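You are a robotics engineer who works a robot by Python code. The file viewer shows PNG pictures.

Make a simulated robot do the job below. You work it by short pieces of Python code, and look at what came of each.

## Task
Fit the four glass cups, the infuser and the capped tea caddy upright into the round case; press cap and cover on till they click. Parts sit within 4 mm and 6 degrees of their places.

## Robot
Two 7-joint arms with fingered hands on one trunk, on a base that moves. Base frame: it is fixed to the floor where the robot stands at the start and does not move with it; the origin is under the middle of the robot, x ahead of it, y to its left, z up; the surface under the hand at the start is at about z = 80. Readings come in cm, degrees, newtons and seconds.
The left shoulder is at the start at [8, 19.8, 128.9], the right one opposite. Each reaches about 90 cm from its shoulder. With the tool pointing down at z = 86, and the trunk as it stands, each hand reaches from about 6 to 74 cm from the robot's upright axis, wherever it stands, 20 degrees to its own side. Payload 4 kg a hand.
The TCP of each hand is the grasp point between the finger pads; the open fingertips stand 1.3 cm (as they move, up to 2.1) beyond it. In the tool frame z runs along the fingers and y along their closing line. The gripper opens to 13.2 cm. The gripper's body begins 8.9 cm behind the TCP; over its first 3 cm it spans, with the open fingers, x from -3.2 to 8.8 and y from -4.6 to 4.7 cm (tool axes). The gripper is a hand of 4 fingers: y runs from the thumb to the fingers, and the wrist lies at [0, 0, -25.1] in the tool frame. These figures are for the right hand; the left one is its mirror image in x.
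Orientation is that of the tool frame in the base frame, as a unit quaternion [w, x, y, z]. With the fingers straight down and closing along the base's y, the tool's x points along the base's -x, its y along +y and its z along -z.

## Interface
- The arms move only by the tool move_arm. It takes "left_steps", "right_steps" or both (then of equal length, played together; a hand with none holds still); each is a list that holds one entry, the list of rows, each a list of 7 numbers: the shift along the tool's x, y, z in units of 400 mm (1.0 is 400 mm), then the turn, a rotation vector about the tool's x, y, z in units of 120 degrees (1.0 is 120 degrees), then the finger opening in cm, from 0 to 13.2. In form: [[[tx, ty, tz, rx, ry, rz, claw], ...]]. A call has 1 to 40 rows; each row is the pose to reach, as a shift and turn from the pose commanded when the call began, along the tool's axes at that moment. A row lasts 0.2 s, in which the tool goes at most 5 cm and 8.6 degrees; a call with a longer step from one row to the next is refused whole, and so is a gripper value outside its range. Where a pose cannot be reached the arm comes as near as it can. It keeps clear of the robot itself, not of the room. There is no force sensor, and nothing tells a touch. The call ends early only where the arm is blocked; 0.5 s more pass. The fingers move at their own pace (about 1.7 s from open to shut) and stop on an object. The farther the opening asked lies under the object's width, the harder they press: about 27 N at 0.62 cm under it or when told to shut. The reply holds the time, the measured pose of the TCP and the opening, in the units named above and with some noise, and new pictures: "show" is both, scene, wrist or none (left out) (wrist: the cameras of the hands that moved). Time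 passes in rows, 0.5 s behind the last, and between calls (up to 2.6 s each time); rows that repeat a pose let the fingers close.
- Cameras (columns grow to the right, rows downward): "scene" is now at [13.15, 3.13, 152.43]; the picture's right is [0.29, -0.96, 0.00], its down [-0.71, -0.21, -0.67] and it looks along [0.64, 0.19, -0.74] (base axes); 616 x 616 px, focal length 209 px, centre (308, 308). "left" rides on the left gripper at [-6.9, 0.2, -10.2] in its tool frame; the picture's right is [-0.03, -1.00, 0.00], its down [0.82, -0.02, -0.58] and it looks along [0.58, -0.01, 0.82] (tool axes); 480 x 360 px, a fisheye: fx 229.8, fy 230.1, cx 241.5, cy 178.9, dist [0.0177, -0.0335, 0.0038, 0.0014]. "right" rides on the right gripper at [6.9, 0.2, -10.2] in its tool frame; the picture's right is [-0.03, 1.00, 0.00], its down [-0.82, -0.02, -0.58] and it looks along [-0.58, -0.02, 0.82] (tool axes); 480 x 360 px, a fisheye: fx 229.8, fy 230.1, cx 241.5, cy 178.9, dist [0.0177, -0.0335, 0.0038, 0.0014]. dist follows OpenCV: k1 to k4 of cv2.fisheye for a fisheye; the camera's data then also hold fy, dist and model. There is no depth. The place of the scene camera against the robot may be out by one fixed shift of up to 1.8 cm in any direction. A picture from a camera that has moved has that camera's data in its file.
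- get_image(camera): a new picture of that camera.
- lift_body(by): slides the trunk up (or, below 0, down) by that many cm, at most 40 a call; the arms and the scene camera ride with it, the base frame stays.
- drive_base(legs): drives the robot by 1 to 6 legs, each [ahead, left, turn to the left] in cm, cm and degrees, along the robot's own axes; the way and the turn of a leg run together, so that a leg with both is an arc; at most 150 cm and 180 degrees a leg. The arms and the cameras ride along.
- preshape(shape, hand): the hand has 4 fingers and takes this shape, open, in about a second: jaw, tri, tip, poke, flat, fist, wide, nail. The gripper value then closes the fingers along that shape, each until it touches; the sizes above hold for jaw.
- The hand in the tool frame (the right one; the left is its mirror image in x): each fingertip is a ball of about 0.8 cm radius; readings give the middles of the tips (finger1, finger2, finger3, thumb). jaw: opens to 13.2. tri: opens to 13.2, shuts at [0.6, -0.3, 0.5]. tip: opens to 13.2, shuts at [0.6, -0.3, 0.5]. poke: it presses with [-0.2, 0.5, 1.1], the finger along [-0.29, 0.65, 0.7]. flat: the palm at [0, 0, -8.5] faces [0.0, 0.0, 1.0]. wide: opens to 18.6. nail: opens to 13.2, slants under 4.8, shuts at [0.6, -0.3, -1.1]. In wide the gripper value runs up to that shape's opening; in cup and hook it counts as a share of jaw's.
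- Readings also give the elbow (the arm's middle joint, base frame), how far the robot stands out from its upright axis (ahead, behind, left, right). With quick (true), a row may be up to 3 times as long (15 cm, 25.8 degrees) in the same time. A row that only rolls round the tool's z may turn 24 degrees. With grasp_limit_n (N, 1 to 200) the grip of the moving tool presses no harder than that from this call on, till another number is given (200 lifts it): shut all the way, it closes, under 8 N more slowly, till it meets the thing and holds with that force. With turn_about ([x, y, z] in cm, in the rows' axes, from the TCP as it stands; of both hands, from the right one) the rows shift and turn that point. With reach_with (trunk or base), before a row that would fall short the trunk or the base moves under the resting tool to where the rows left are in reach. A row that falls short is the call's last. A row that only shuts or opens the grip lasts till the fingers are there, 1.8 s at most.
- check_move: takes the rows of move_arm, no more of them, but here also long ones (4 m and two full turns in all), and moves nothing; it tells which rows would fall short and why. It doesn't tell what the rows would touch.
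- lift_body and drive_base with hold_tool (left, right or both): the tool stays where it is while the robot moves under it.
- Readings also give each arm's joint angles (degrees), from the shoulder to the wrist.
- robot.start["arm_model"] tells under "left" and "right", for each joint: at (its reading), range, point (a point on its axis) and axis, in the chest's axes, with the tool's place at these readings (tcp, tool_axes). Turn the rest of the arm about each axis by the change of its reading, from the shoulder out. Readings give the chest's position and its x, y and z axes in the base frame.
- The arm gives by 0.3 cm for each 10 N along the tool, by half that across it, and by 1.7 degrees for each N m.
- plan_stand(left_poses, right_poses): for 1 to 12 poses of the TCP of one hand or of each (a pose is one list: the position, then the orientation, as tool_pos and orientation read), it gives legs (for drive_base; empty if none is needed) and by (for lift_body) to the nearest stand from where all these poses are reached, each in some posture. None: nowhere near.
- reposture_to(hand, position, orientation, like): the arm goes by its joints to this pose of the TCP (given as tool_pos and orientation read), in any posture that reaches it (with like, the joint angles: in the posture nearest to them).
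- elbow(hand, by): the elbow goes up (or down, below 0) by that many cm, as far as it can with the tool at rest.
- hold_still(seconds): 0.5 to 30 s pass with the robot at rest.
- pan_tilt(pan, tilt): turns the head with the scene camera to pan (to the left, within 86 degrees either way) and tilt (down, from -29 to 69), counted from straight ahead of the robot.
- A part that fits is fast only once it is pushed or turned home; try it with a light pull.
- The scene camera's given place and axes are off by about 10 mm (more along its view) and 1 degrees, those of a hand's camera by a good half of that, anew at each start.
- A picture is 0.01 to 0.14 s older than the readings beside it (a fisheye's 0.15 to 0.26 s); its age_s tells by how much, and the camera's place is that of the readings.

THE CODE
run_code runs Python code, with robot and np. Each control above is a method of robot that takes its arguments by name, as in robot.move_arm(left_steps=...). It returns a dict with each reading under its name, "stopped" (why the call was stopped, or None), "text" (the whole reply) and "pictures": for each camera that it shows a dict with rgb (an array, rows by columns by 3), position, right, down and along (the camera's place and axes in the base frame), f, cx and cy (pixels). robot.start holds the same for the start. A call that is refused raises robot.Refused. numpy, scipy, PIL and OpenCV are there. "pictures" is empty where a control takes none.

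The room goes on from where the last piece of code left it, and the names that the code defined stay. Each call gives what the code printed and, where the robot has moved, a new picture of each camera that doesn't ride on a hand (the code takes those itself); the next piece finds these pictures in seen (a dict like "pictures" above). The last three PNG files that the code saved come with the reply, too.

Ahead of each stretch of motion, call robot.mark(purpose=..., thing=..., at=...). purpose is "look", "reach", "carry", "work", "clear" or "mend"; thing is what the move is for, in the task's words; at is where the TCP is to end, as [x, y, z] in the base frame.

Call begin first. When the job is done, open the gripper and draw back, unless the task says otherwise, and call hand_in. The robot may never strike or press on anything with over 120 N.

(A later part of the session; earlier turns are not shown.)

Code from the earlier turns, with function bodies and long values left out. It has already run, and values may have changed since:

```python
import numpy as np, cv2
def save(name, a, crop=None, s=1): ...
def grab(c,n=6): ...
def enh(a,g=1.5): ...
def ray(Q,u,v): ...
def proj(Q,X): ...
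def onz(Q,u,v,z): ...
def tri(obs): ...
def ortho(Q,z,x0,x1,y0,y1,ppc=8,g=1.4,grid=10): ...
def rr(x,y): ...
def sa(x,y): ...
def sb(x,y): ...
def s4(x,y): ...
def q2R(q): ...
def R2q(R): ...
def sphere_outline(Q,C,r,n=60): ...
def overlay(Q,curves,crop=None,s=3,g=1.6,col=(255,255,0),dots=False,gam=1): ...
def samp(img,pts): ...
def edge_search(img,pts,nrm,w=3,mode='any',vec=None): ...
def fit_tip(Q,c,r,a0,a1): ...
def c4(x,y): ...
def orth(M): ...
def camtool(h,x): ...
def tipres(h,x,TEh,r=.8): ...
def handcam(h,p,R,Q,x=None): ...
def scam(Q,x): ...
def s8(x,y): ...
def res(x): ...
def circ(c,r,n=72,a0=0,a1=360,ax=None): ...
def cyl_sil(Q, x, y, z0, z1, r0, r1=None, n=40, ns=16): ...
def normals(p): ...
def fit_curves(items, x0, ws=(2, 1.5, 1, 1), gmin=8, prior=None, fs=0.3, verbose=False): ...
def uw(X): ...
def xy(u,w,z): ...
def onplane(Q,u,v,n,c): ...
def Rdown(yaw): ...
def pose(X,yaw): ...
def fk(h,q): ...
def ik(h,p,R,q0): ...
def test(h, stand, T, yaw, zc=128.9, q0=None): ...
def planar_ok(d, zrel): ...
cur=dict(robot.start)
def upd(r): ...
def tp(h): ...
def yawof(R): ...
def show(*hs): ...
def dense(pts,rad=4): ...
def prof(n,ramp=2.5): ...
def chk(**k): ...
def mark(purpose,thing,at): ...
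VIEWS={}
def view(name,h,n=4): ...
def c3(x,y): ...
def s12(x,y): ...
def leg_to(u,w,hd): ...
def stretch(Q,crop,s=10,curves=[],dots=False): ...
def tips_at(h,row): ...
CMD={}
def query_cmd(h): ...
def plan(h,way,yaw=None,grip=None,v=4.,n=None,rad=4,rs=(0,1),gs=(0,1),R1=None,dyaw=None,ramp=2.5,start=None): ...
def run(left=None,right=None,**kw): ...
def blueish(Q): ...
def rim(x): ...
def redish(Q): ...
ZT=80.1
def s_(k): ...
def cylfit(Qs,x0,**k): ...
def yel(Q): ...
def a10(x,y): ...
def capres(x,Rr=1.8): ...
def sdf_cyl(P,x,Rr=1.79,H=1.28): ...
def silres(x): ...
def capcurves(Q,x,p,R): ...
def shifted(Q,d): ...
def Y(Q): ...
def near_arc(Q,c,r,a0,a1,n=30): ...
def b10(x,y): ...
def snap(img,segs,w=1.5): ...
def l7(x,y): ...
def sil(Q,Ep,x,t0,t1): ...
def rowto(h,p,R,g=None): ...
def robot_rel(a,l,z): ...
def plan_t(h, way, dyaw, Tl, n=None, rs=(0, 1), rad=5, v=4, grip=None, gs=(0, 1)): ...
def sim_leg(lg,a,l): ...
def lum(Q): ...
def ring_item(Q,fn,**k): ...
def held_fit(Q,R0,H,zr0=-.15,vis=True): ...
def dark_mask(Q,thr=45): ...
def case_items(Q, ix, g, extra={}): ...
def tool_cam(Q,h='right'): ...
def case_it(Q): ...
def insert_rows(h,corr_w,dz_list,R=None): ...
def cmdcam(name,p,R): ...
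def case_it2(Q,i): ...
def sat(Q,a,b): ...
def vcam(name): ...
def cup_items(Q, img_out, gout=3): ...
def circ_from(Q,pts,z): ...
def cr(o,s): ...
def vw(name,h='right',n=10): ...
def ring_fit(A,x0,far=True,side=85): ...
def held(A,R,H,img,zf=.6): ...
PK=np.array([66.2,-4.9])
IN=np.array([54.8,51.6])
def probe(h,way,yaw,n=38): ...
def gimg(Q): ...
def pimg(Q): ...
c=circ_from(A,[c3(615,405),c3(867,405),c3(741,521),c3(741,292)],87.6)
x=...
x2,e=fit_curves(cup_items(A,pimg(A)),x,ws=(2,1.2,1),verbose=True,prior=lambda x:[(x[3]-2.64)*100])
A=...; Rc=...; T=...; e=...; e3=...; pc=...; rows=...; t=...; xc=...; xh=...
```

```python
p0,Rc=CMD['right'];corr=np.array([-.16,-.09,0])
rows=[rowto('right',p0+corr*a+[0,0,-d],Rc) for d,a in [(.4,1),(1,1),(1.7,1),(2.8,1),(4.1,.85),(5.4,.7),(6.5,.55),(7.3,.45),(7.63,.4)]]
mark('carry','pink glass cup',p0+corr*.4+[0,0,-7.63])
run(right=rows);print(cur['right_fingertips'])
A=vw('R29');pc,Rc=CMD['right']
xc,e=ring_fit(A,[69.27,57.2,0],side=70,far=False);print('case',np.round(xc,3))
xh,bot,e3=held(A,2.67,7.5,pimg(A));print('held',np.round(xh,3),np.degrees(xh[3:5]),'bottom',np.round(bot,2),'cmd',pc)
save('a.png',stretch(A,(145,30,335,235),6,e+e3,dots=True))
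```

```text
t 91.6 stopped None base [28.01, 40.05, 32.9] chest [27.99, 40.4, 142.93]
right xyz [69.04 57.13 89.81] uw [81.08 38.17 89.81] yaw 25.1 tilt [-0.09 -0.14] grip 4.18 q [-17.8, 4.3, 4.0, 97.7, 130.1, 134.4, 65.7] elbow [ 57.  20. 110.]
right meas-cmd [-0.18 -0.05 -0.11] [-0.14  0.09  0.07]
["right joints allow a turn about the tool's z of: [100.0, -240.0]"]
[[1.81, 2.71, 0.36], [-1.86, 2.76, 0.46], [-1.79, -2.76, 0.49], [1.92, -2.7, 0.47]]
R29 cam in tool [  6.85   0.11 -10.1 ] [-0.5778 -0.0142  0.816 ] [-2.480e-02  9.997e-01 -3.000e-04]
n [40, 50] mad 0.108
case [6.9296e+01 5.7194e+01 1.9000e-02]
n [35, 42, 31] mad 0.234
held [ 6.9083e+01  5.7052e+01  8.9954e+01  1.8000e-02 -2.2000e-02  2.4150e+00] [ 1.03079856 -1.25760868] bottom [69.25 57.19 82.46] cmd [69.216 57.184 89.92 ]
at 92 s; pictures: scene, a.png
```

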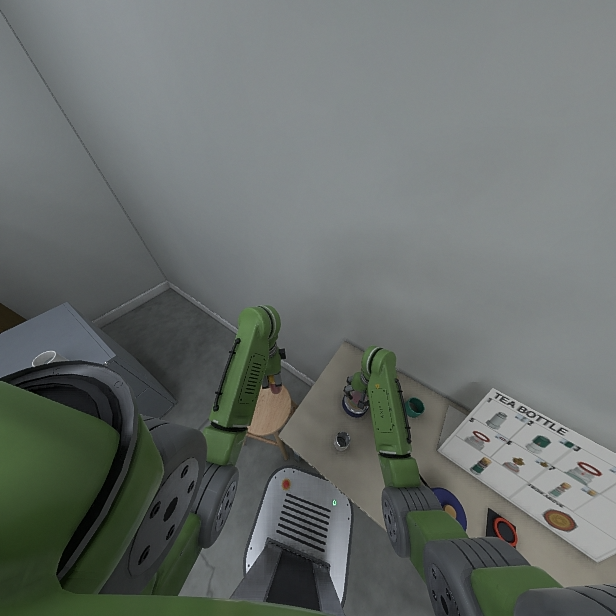

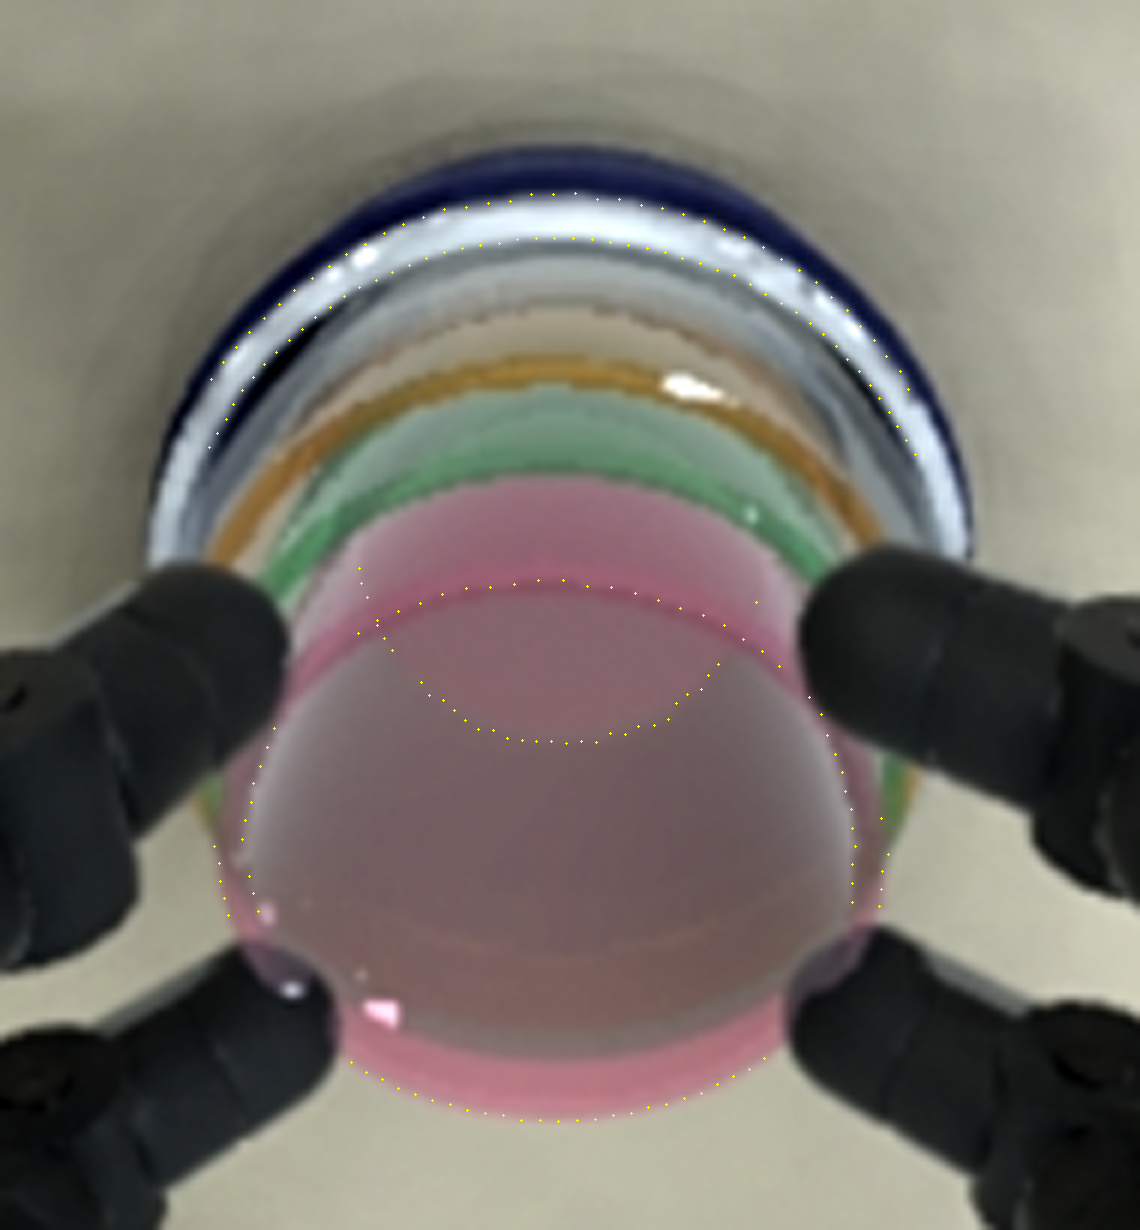

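```python
mark('clear','pink glass cup',pc)
run(right=[rowto('right',pc,Rc,6.1)]);print(cur['right_fingertips'])
A=vw('R30',n=8)
xc,e=ring_fit(A,[69.3,57.2,0],side=80,far=False);print('case',np.round(xc,3))
xh,bot,e3=held(A,2.67,7.5,pimg(A));print('pink',np.round(xh,3),np.degrees(xh[3:5]));PINK=xh
save('a.png',stretch(A,(145,30,335,235),5,e+e3,dots=True))
T=np.array([*IN,92.6])
rows=plan('right',[pc+[0,0,4.2],T+[0,0,.6],T],yaw=25,grip=5.9,rad=3,v=3.6)
t=robot.check_move(right_steps=[rows])['text'];print(len(rows),t[:200])
if t.startswith('every') and cur['right_grip_width']>5.6:
    mark('reach','infuser',T)
    run(right=rows)
    A=vw('R31');Lv=vw('L18','left',8)
    save('b.png',overlay(A,[proj(A,circ([*IN,88.1],2.2))],None,3,1.6,dots=True))
    save('c.png',stretch(Lv,(165,185,285,320),8))
```

```text
t 92.8 stopped None base [28.01, 40.05, 32.9] chest [27.98, 40.39, 142.93]
right xyz [69.21 57.17 90.02] uw [81.25 38.16 90.02] yaw 25.1 tilt [ 0.02 -0.11] grip 6.09 q [-17.8, 4.2, 4.1, 97.8, 130.0, 134.5, 65.6] elbow [ 57.  20. 110.]
right meas-cmd [-0.01 -0.01  0.1 ] [-0.11 -0.02  0.07]
["right joints allow a turn about the tool's z of: [100.0, -240.0]"]
[[1.81, 3.71, 0.52], [-1.77, 3.85, 0.52], [-1.8, -3.82, 0.51], [1.89, -3.79, 0.48]]
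R30 cam in tool [ 6.83  0.23 -9.88] [-0.5785 -0.0122  0.8157] [-0.0246  0.9997 -0.0026]
n [36, 50] mad 0.112
case [69.282 57.173  0.186]
n [48, 48, 35] mad 0.271
pink [ 6.9254e+01  5.7164e+01  8.9513e+01  8.0000e-03 -1.0000e-02  2.4720e+00] [ 0.48226264 -0.58556893]
8 every row is in reach
right fingertips at the last pose, as now bent (base frame): [[51.6, 54.2, 92.1], [54.8, 55.8, 92.1], [58.0, 48.9, 92.1], [54.7, 47.3, 92.1]]
t 94.8 stopped None base [28.01, 40.05, 32.9] chest [27.94, 40.33, 142.95]
right xyz [54.82 51.6  92.66] uw [65.93 36.35 92.66] yaw 25.0 tilt [0.09 0.14] grip 5.99 q [-35.3, -17.5, 7.8, 121.7, 121.2, 146.1, 74.5] elbow [ 48.  12. 110.]
right meas-cmd [0.02 0.   0.06] [ 0.14 -0.09 -0.04]
["right joints allow a turn about the tool's z of: [100.0, -260.0]"]
R31 cam in tool [  6.93   0.16 -10.22] [-0.577  -0.0151  0.8168] [-0.0222  0.9997  0.0028]
L18 cam in tool [ -6.93  -0.02 -10.18] [ 0.5787 -0.0132  0.8154] [-2.420e-02 -9.997e-01  9.000e-04]
at 95 s; pictures: scene, a.png, b.png, c.png
```

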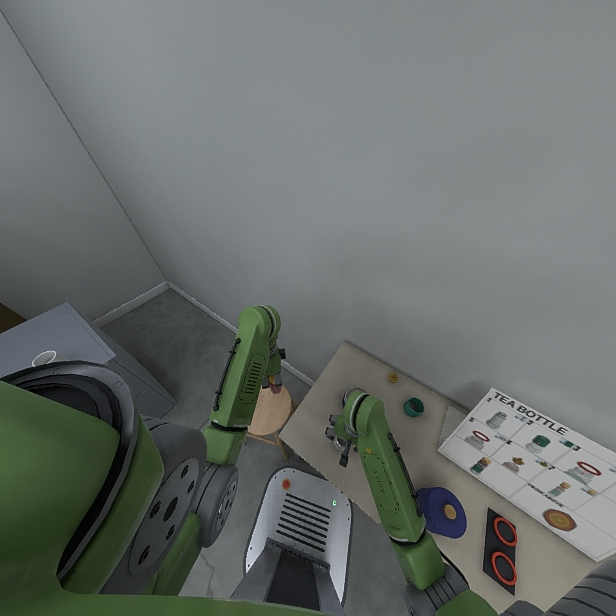

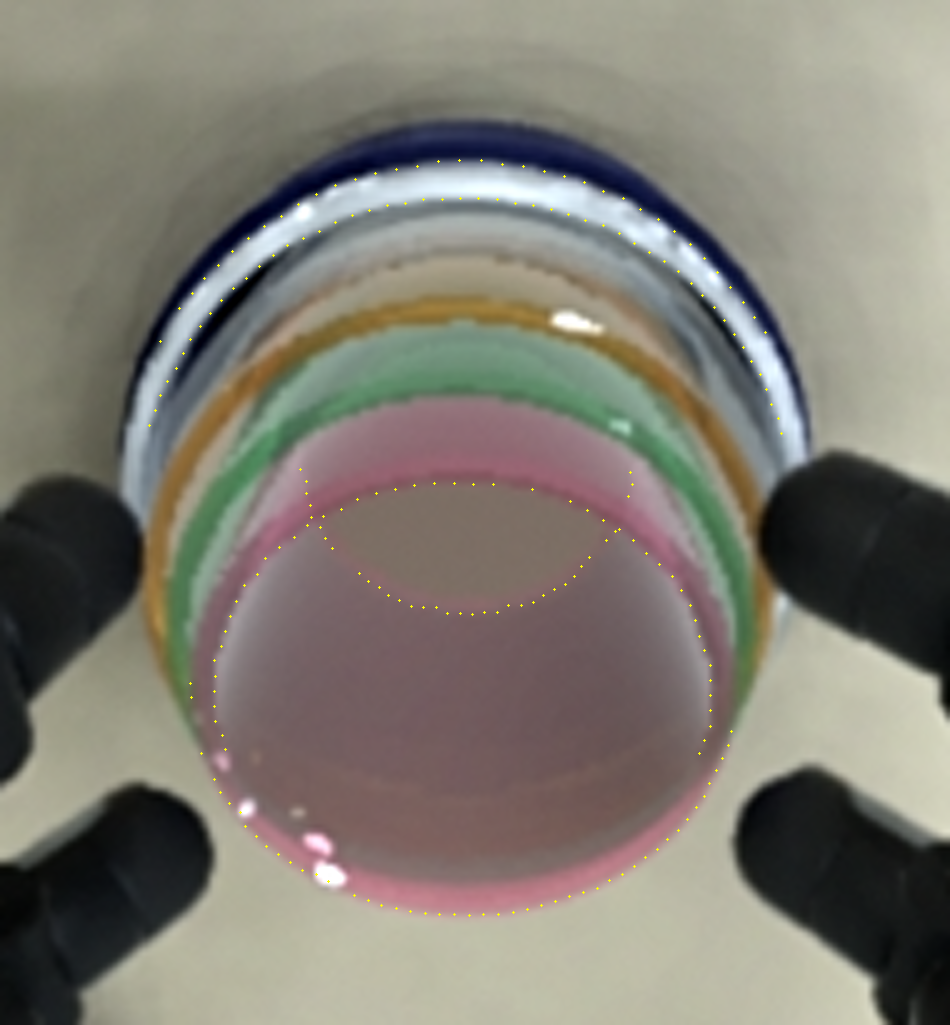

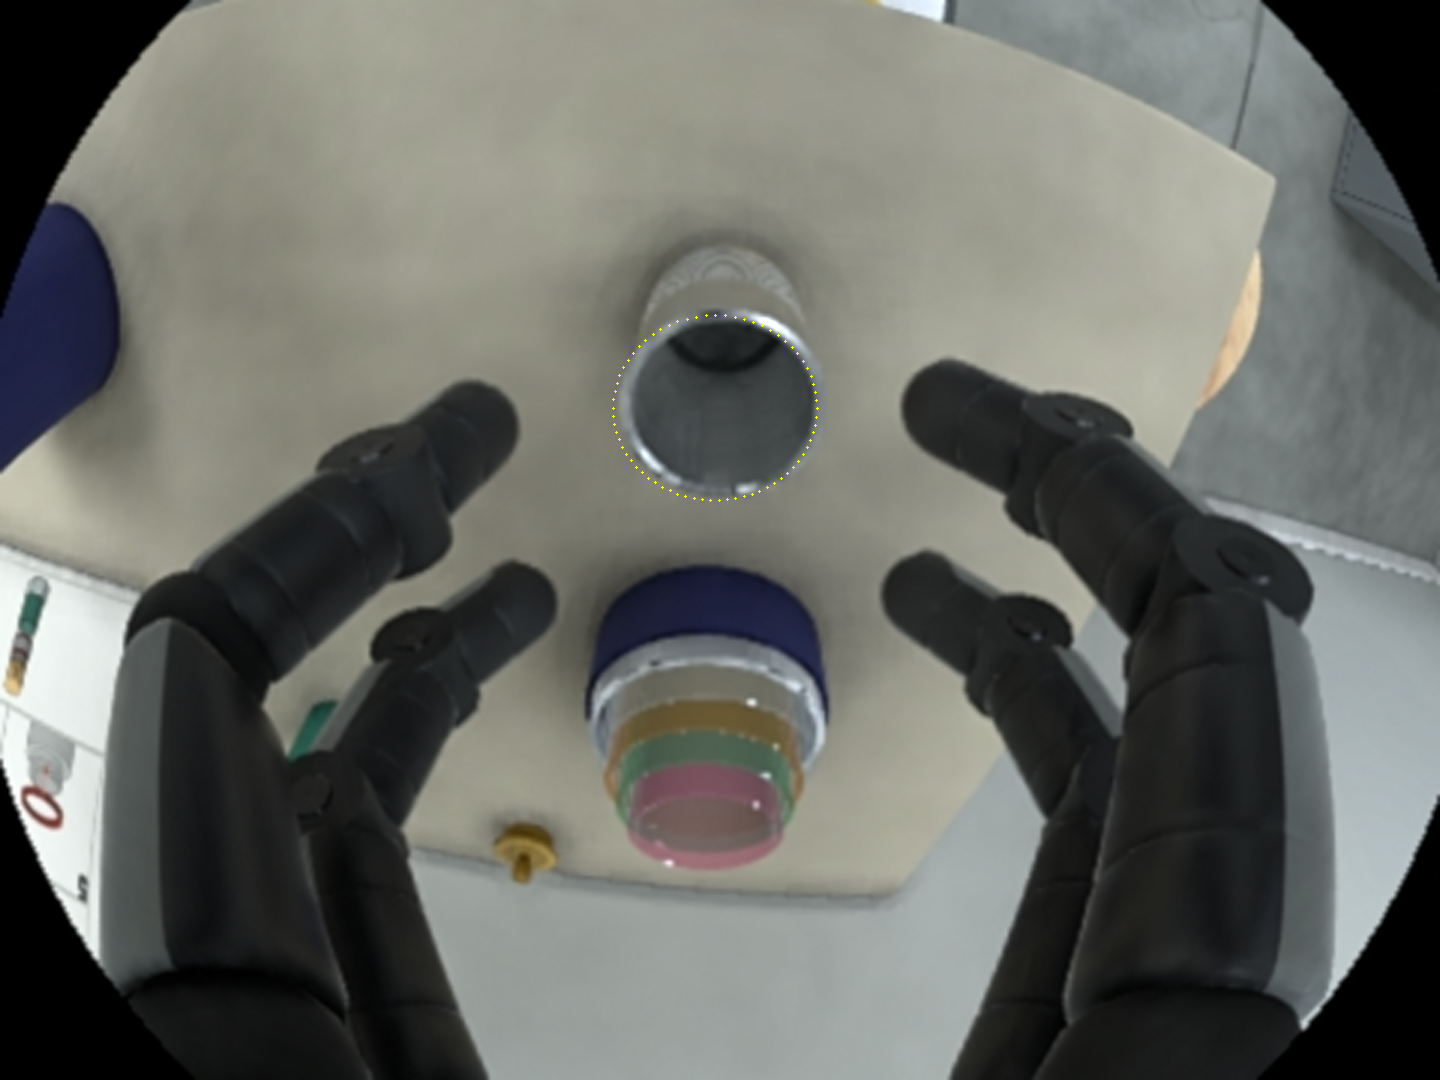

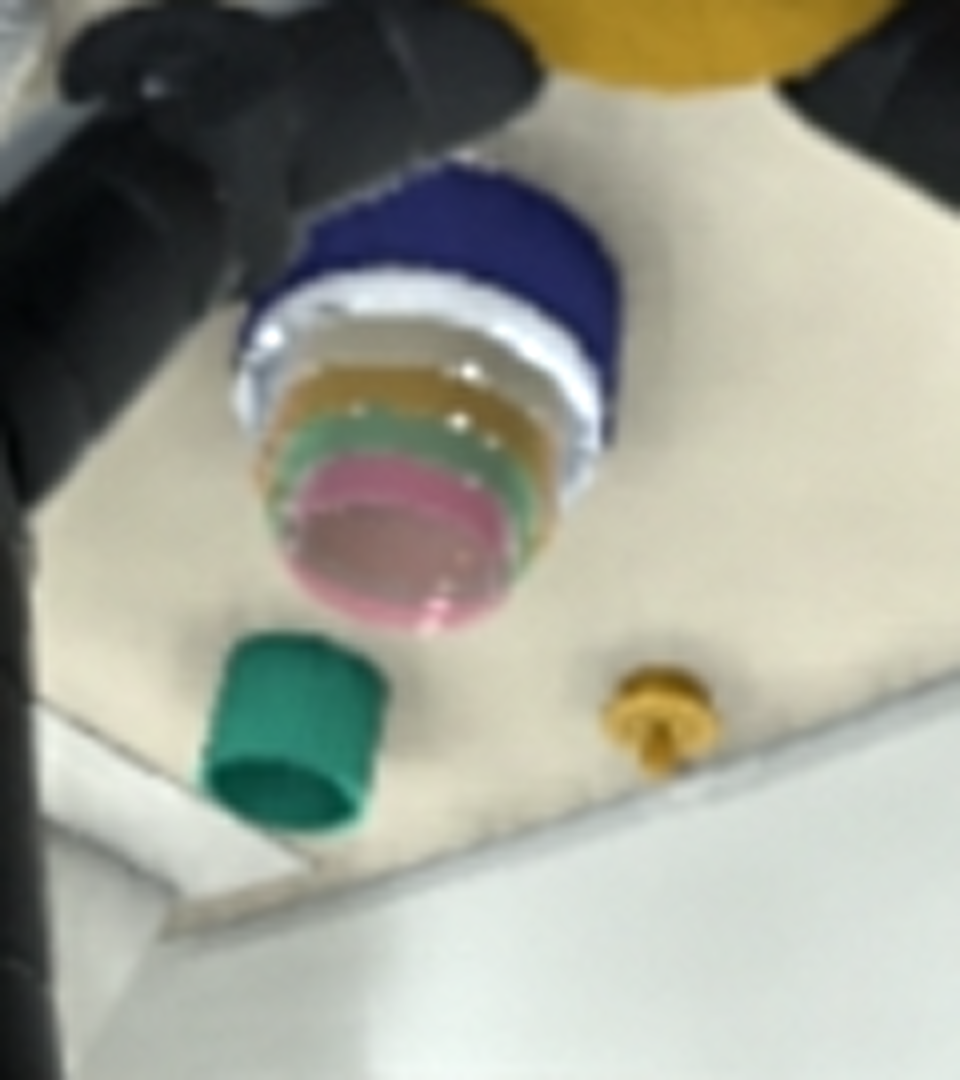

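```python
R12=handcam('right',*VIEWS['R12']['tp'],VIEWS['R12'])
X,r=tri([(A,*c3(724,402)),(R12,*c3(1305,464))]);print(X,r)
c=circ_from(A,[c3(633,402),c3(815,402),c3(724,322),c3(724,488)],88.1);print(c)
def inf_items(Q):
    c=lambda x,z:np.array([x[0],x[1],z])
    return [(Q,lambda x:near_arc(Q,c(x,x[2]),x[4],-110,110,50),dict(img=lum(Q),gmin=6)),
            (Q,lambda x:near_arc(Q,c(x,x[2]),x[3],70,290,50),dict(img=blueish(Q),gmin=2)),
            (Q,lambda x:cyl_sil(Q,x[0],x[1],ZT+.15,x[2]-1,x[5]),dict(img=blueish(Q),gmin=1.5,mask=lambda p:np.r_[np.ones(56,bool),np.zeros(40,bool),np.ones(16,bool)]))]
for zr in (87.8,88.1,88.4):
    x,e=fit_curves(inf_items(A)[:2],[c[0],c[1],zr,c[2]+.25,c[2],2.2],ws=(2,1.2,1),verbose=True,prior=lambda x:[(x[2]-zr)*100,x[5]-2.2]);print(np.round(x,3))
save('a.png',stretch(A,(195,72,285,175),11,e,dots=True))
save('b.png',stretch(R12,(375,100,460,185),12,[proj(R12,circ(X,2.25)),proj(R12,cyl_sil(R12,X[0],X[1],ZT,X[2],2.2))],dots=True))
```

```text
[54.67473726 51.80262284 87.73537215] [array([0.5, 0.9]), array([ 0.1, -0.7])]
[54.64211518 51.74866318  1.96124912]
n [44, 47] mad 0.235
[54.734 51.762 87.8    2.29   2.007  2.2  ]
n [44, 47] mad 0.221
[54.612 51.707 88.1    2.239  1.964  2.2  ]
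n [43, 47] mad 0.209
[54.488 51.651 88.4    2.19   1.92   2.2  ]
at 95 s; pictures: a.png, b.png
```

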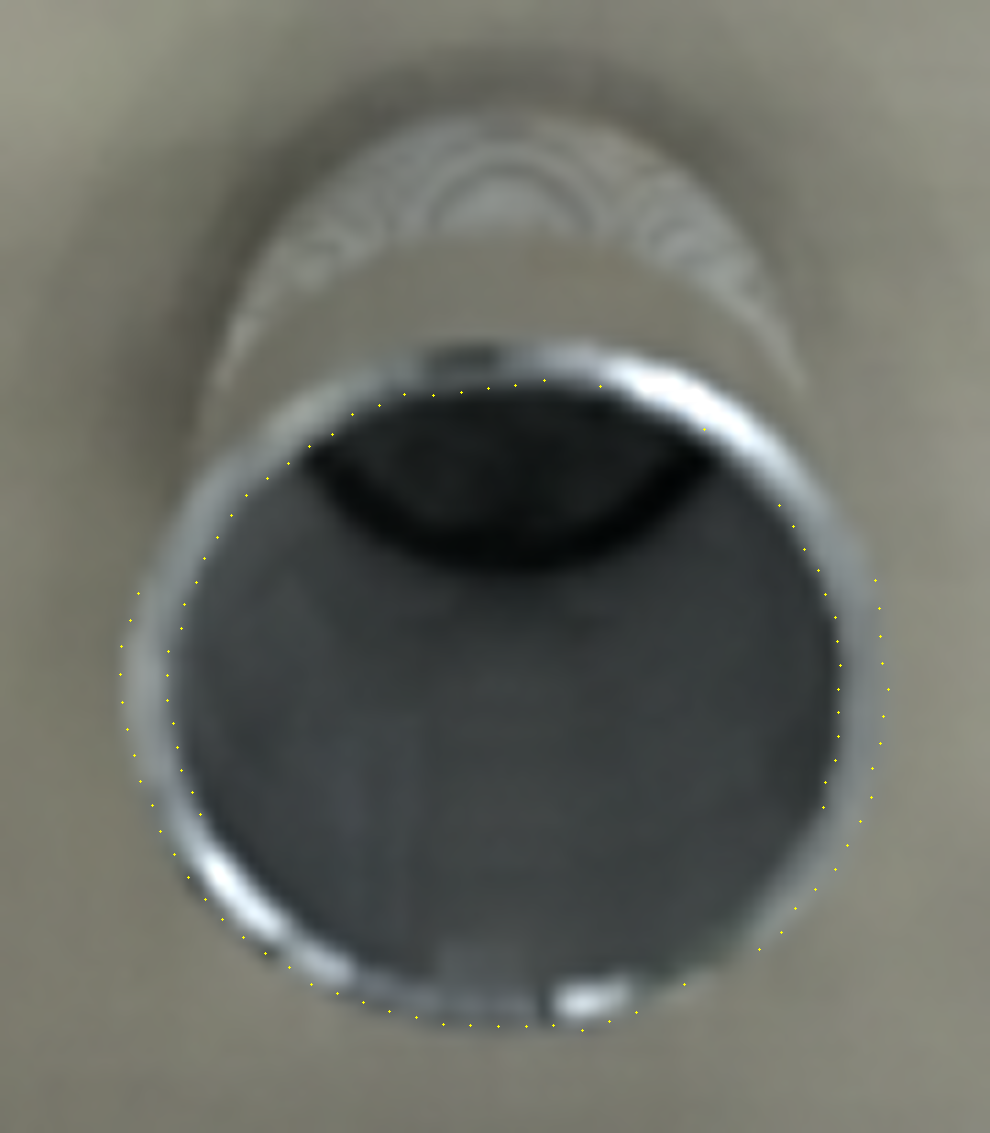

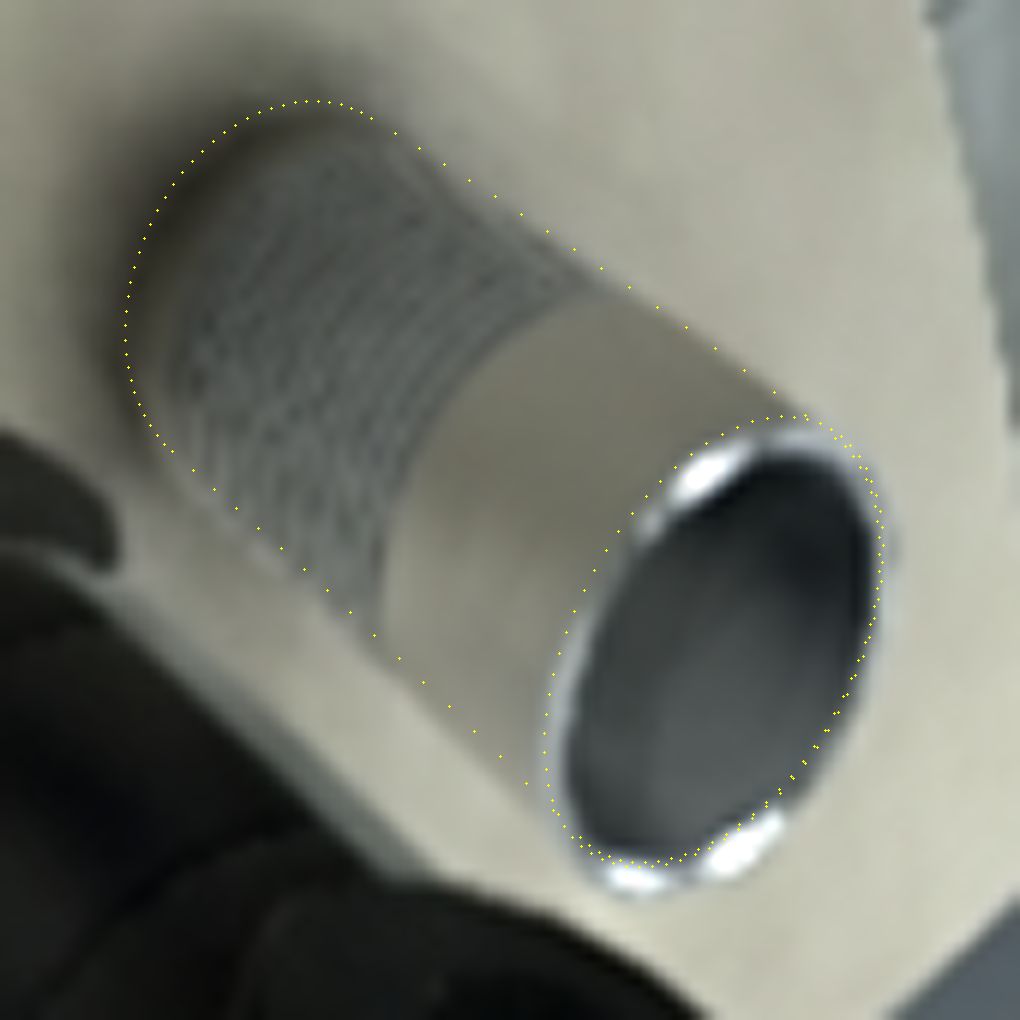

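```python
T=np.array([54.64,51.72,87.95])
rows=plan('right',[T],yaw=25,grip=5.0,n=3);rows+=[rows[-1][:6]+[2.0]]
mark('reach','infuser',T)
run(right=rows,grasp_limit_n=8);print(cur['right_fingertips'])
A=vw('R32',n=10);pc,Rc=CMD['right']
x,e=fit_curves(inf_items(A)[:2],[*pc[:2],88.05,2.24,1.97,2.2],ws=(3,2,1.2,1),verbose=True,prior=lambda x:[(x[3]-2.24)*100,x[5]-2.2]);print(np.round(x,3),x[:3]-pc)
save('a.png',stretch(A,(170,75,310,230),7,e,dots=True))
A0=vcam('R31')
x,e=fit_curves(inf_items(A)[:2]+inf_items(A0)[:2],x,ws=(2,1.2,1),verbose=True,prior=lambda x:[x[5]-2.2]);print('two views',np.round(x,3))
```

```text
t 96.7 stopped None base [28.01, 40.05, 32.9] chest [27.95, 40.35, 142.95]
right xyz [54.58 51.73 87.98] uw [65.73 36.53 87.98] yaw 25.1 tilt [0.11 0.02] grip 3.46 q [-35.7, -15.5, 1.1, 117.7, 133.1, 129.8, 86.7] elbow [ 48.  12. 109.]
right meas-cmd [-0.06  0.01  0.03] [ 0.02 -0.11  0.07]
["right joints allow a turn about the tool's z of: [80.0, -260.0]"]
[[1.79, 2.2, 0.46], [-1.82, 2.25, 0.41], [-1.85, -2.4, 0.49], [1.78, -2.37, 0.38]]
R32 cam in tool [  7.     0.19 -10.17] [-0.5768 -0.0133  0.8167] [-0.0246  0.9997 -0.0012]
n [37, 41] mad 0.234
[54.592 51.624 88.182  2.24   2.002  2.2  ] [-0.04818909 -0.09592111  0.23235166]
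n [35, 45, 22, 37] mad 0.256
two views [54.499 51.595 88.329  2.208  1.97   2.2  ]
at 97 s; pictures: scene, a.png
```

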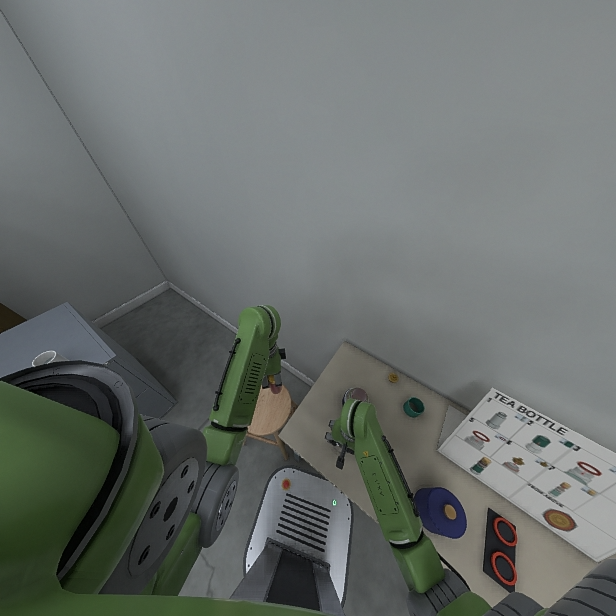

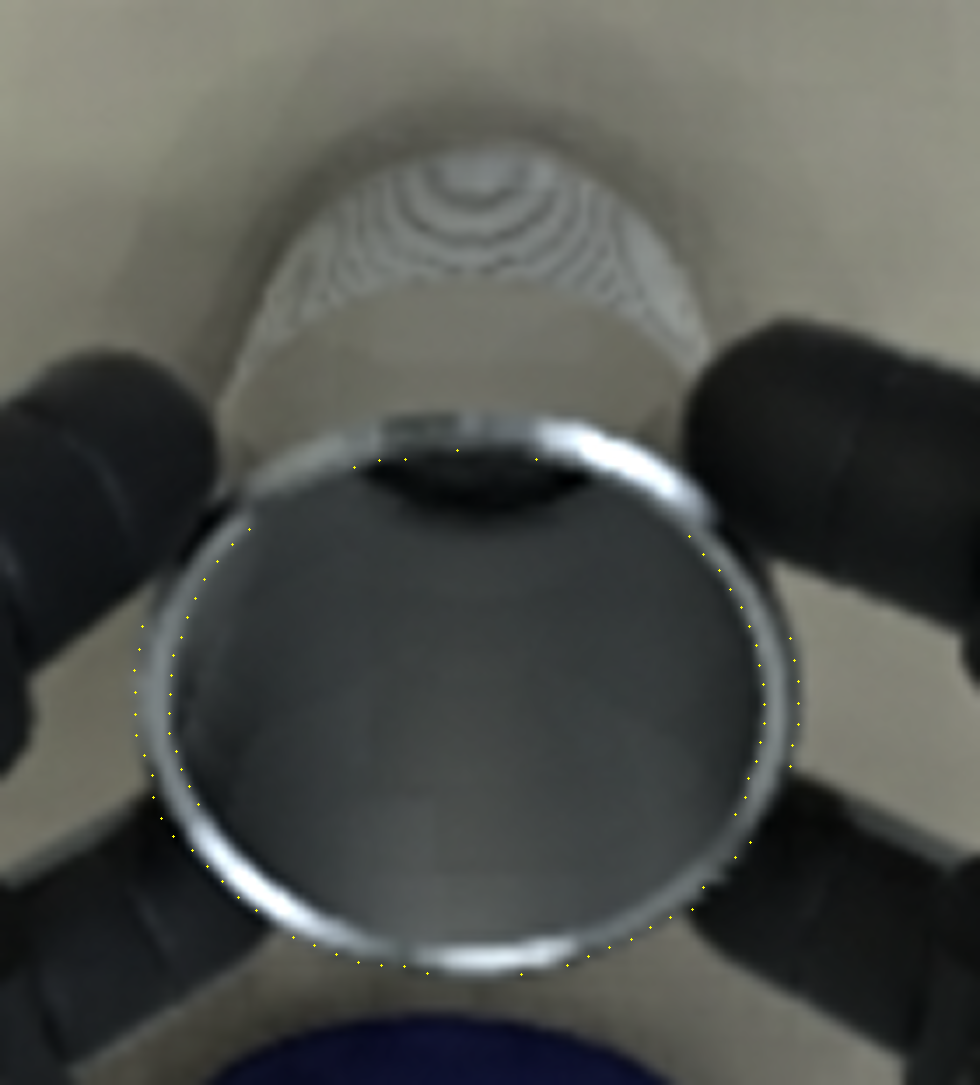

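```python
T=np.array([69.22,57.22,99.05])
rows=plan('right',[pc+[1,.4,11.2],T],yaw=25,rad=5,v=3.8)
t=robot.check_move(right_steps=[rows])['text'];print(len(rows),t[:200])
if t.startswith('every'):
    mark('carry','infuser',T)
    run(right=rows);print(cur['right_fingertips'])
    A=vw('R33');Lv=vw('L19','left',10);pc,Rc=CMD['right']
    xc,e=ring_fit(A,[69.2,57.2,0],far=False);print('case',np.round(xc,3))
    xg,e2=fit_curves([(A,lambda x:near_arc(A,np.array([x[0],x[1],89.68]),2.43,-70,70,50),dict(gmin=3))],xc[:2],ws=(2,1.2,1),verbose=True);print('pink',xg)
    x,e3=fit_curves(inf_items(A)[:2],[*pc[:2],pc[2]+.15,2.26,2.0,2.2],ws=(2,1.2,1),verbose=True,prior=lambda x:[(x[3]-2.26)*100,x[5]-2.2]);print(np.round(x,3),x[:3]-pc)
    save('a.png',stretch(A,(170,30,310,230),7,e+e2+e3,dots=True))
    save('b.png',stretch(Lv,(165,185,285,325),8))
    Q0=vcam('R32');save('c.png',np.hstack([overlay(Q0,[],(200,85,280,160),8,2),overlay(A,[],(200,85,280,160),8,2)]))
```

```text
9 every row is in reach
right fingertips at the last pose, as now bent (base frame): [[66.6, 58.4, 98.7], [69.9, 60.0, 98.7], [71.8, 55.9, 98.6], [68.6, 54.3, 98.7]]
t 99.1 stopped None base [28.01, 40.05, 32.9] chest [28.02, 40.53, 142.94]
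right xyz [69.14 57.12 99.1 ] uw [81.17 38.13 99.1 ] yaw 25.1 tilt [0.11 0.02] grip 3.55 q [-17.9, -9.4, 39.3, 87.3, 109.0, 160.5, 44.6] elbow [ 58.  21. 114.]
right meas-cmd [-0.08 -0.1   0.05] [ 0.02 -0.11  0.07]
["right joints allow a turn about the tool's z of: [130.0, -240.0]"]
[[1.79, 2.2, 0.46], [-1.82, 2.25, 0.41], [-1.72, -2.35, 0.44], [1.93, -2.24, 0.38]]
R33 cam in tool [  6.84   0.36 -10.33] [-0.5756 -0.0131  0.8176] [-0.0251  0.9998 -0.0017]
L19 cam in tool [ -7.05   0.12 -10.13] [ 0.5785 -0.0141  0.8156] [-2.350e-02 -9.997e-01 -6.000e-04]
n [49, 49] mad 0.199
case [ 6.9279e+01  5.7170e+01 -5.0000e-03]
n [41] mad 0.192
pink [69.19352167 57.13137506]
n [42, 42] mad 0.178
[69.184 57.161 99.192  2.26   2.03   2.2  ] [-0.03591164 -0.05899562  0.14178842]
at 99 s; pictures: scene, a.png, b.png, c.png
```

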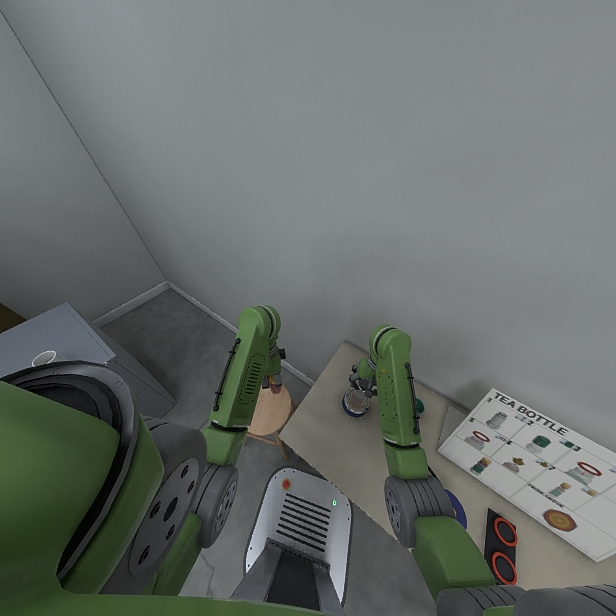

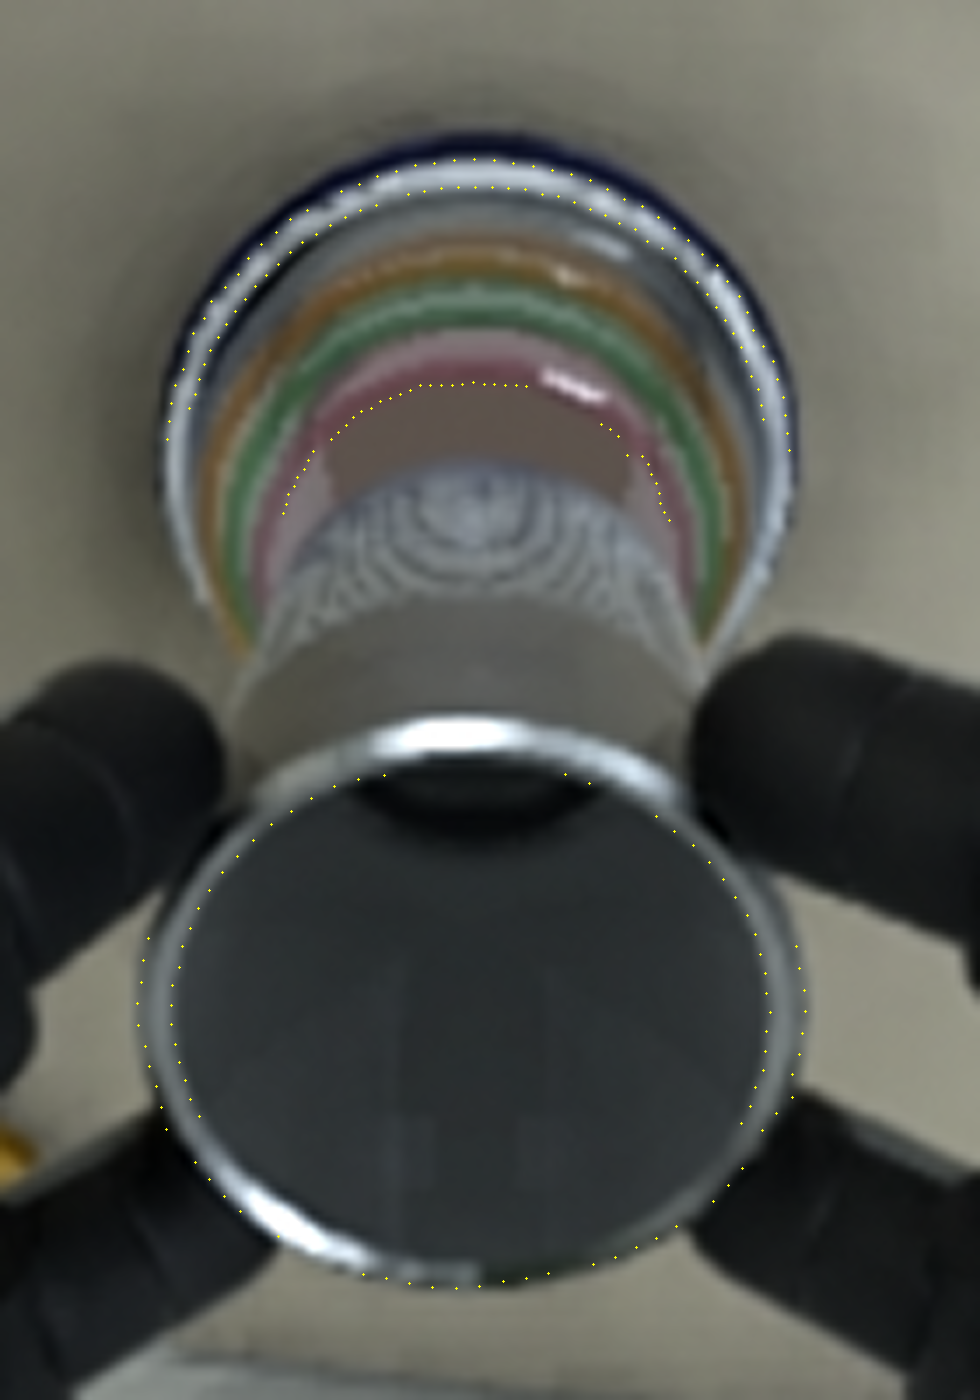

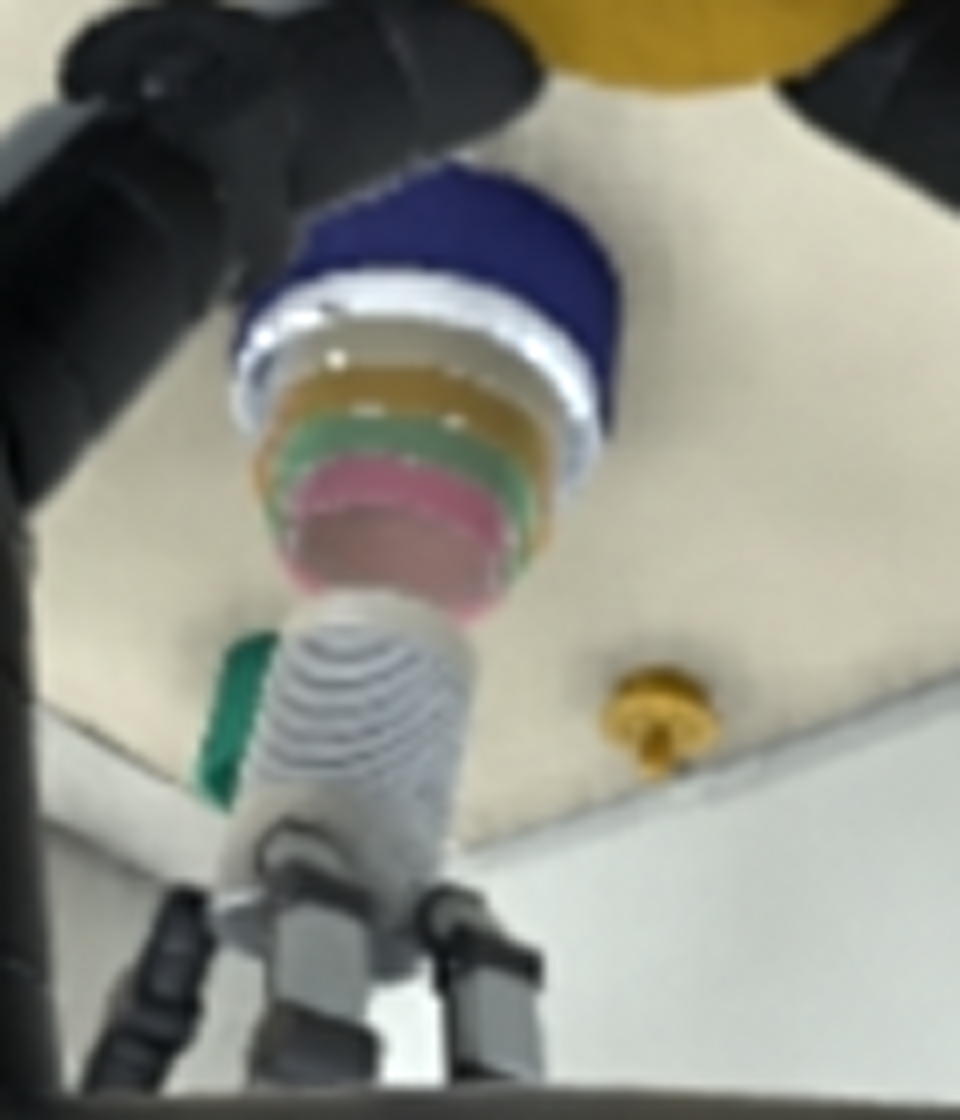

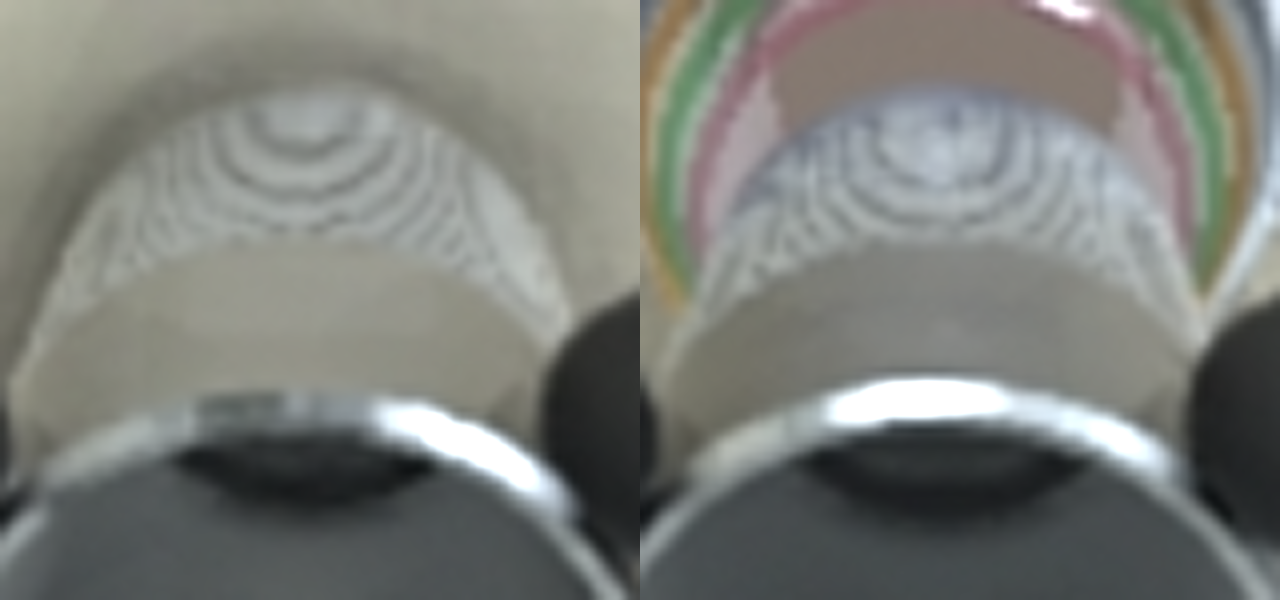

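```python
p0,Rc=CMD['right'];corr=np.array([.03,0,0])
rows=[rowto('right',p0+corr*a+[0,0,-d],Rc) for d,a in [(.4,0),(1,0),(1.7,0),(2.8,.2),(4.2,.4),(5.6,.6),(6.8,.8),(7.7,1),(8.12,1)]]
mark('carry','infuser',p0+corr+[0,0,-8.12])
run(right=rows);print(cur['right_fingertips'])
A=vw('R34');pc,Rc=CMD['right']
xc,e=ring_fit(A,[69.27,57.2,0],side=70,far=False);print('case',np.round(xc,3))
x,e3=fit_curves(inf_items(A)[:2],[*pc[:2],pc[2]+.15,2.26,2.0,2.2],ws=(2,1.2,1),verbose=True,prior=lambda x:[(x[3]-2.26)*100,x[5]-2.2]);print(np.round(x,3),x[:3]-pc)
save('a.png',stretch(A,(150,30,330,230),6,e+e3,dots=True))
```

```text
t 101.4 stopped None base [28.01, 40.05, 32.9] chest [28.02, 40.52, 142.94]
right xyz [69.4  57.21 90.93] uw [81.45 38.15 90.93] yaw 24.8 tilt [-0.11 -0.02] grip 3.46 q [-17.7, -1.8, 17.2, 91.2, 129.3, 135.5, 64.8] elbow [ 57.  21. 111.]
right meas-cmd [ 0.15 -0.01  0.  ] [-0.02  0.11 -0.18]
["right joints allow a turn about the tool's z of: [110.0, -250.0]"]
[[1.79, 2.2, 0.46], [-1.82, 2.25, 0.41], [-1.72, -2.35, 0.44], [1.83, -2.36, 0.36]]
R34 cam in tool [  6.9    0.31 -10.17] [-0.5763 -0.0136  0.8171] [-0.0219  0.9998  0.0012]
n [39, 50] mad 0.105
case [ 6.9193e+01  5.7187e+01 -8.0000e-03]
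n [40, 42] mad 0.21
[69.242 57.156 91.051  2.26   2.027  2.2  ] [-0.00798885 -0.06406753  0.1209136 ]
at 101 s; pictures: scene, a.png
```

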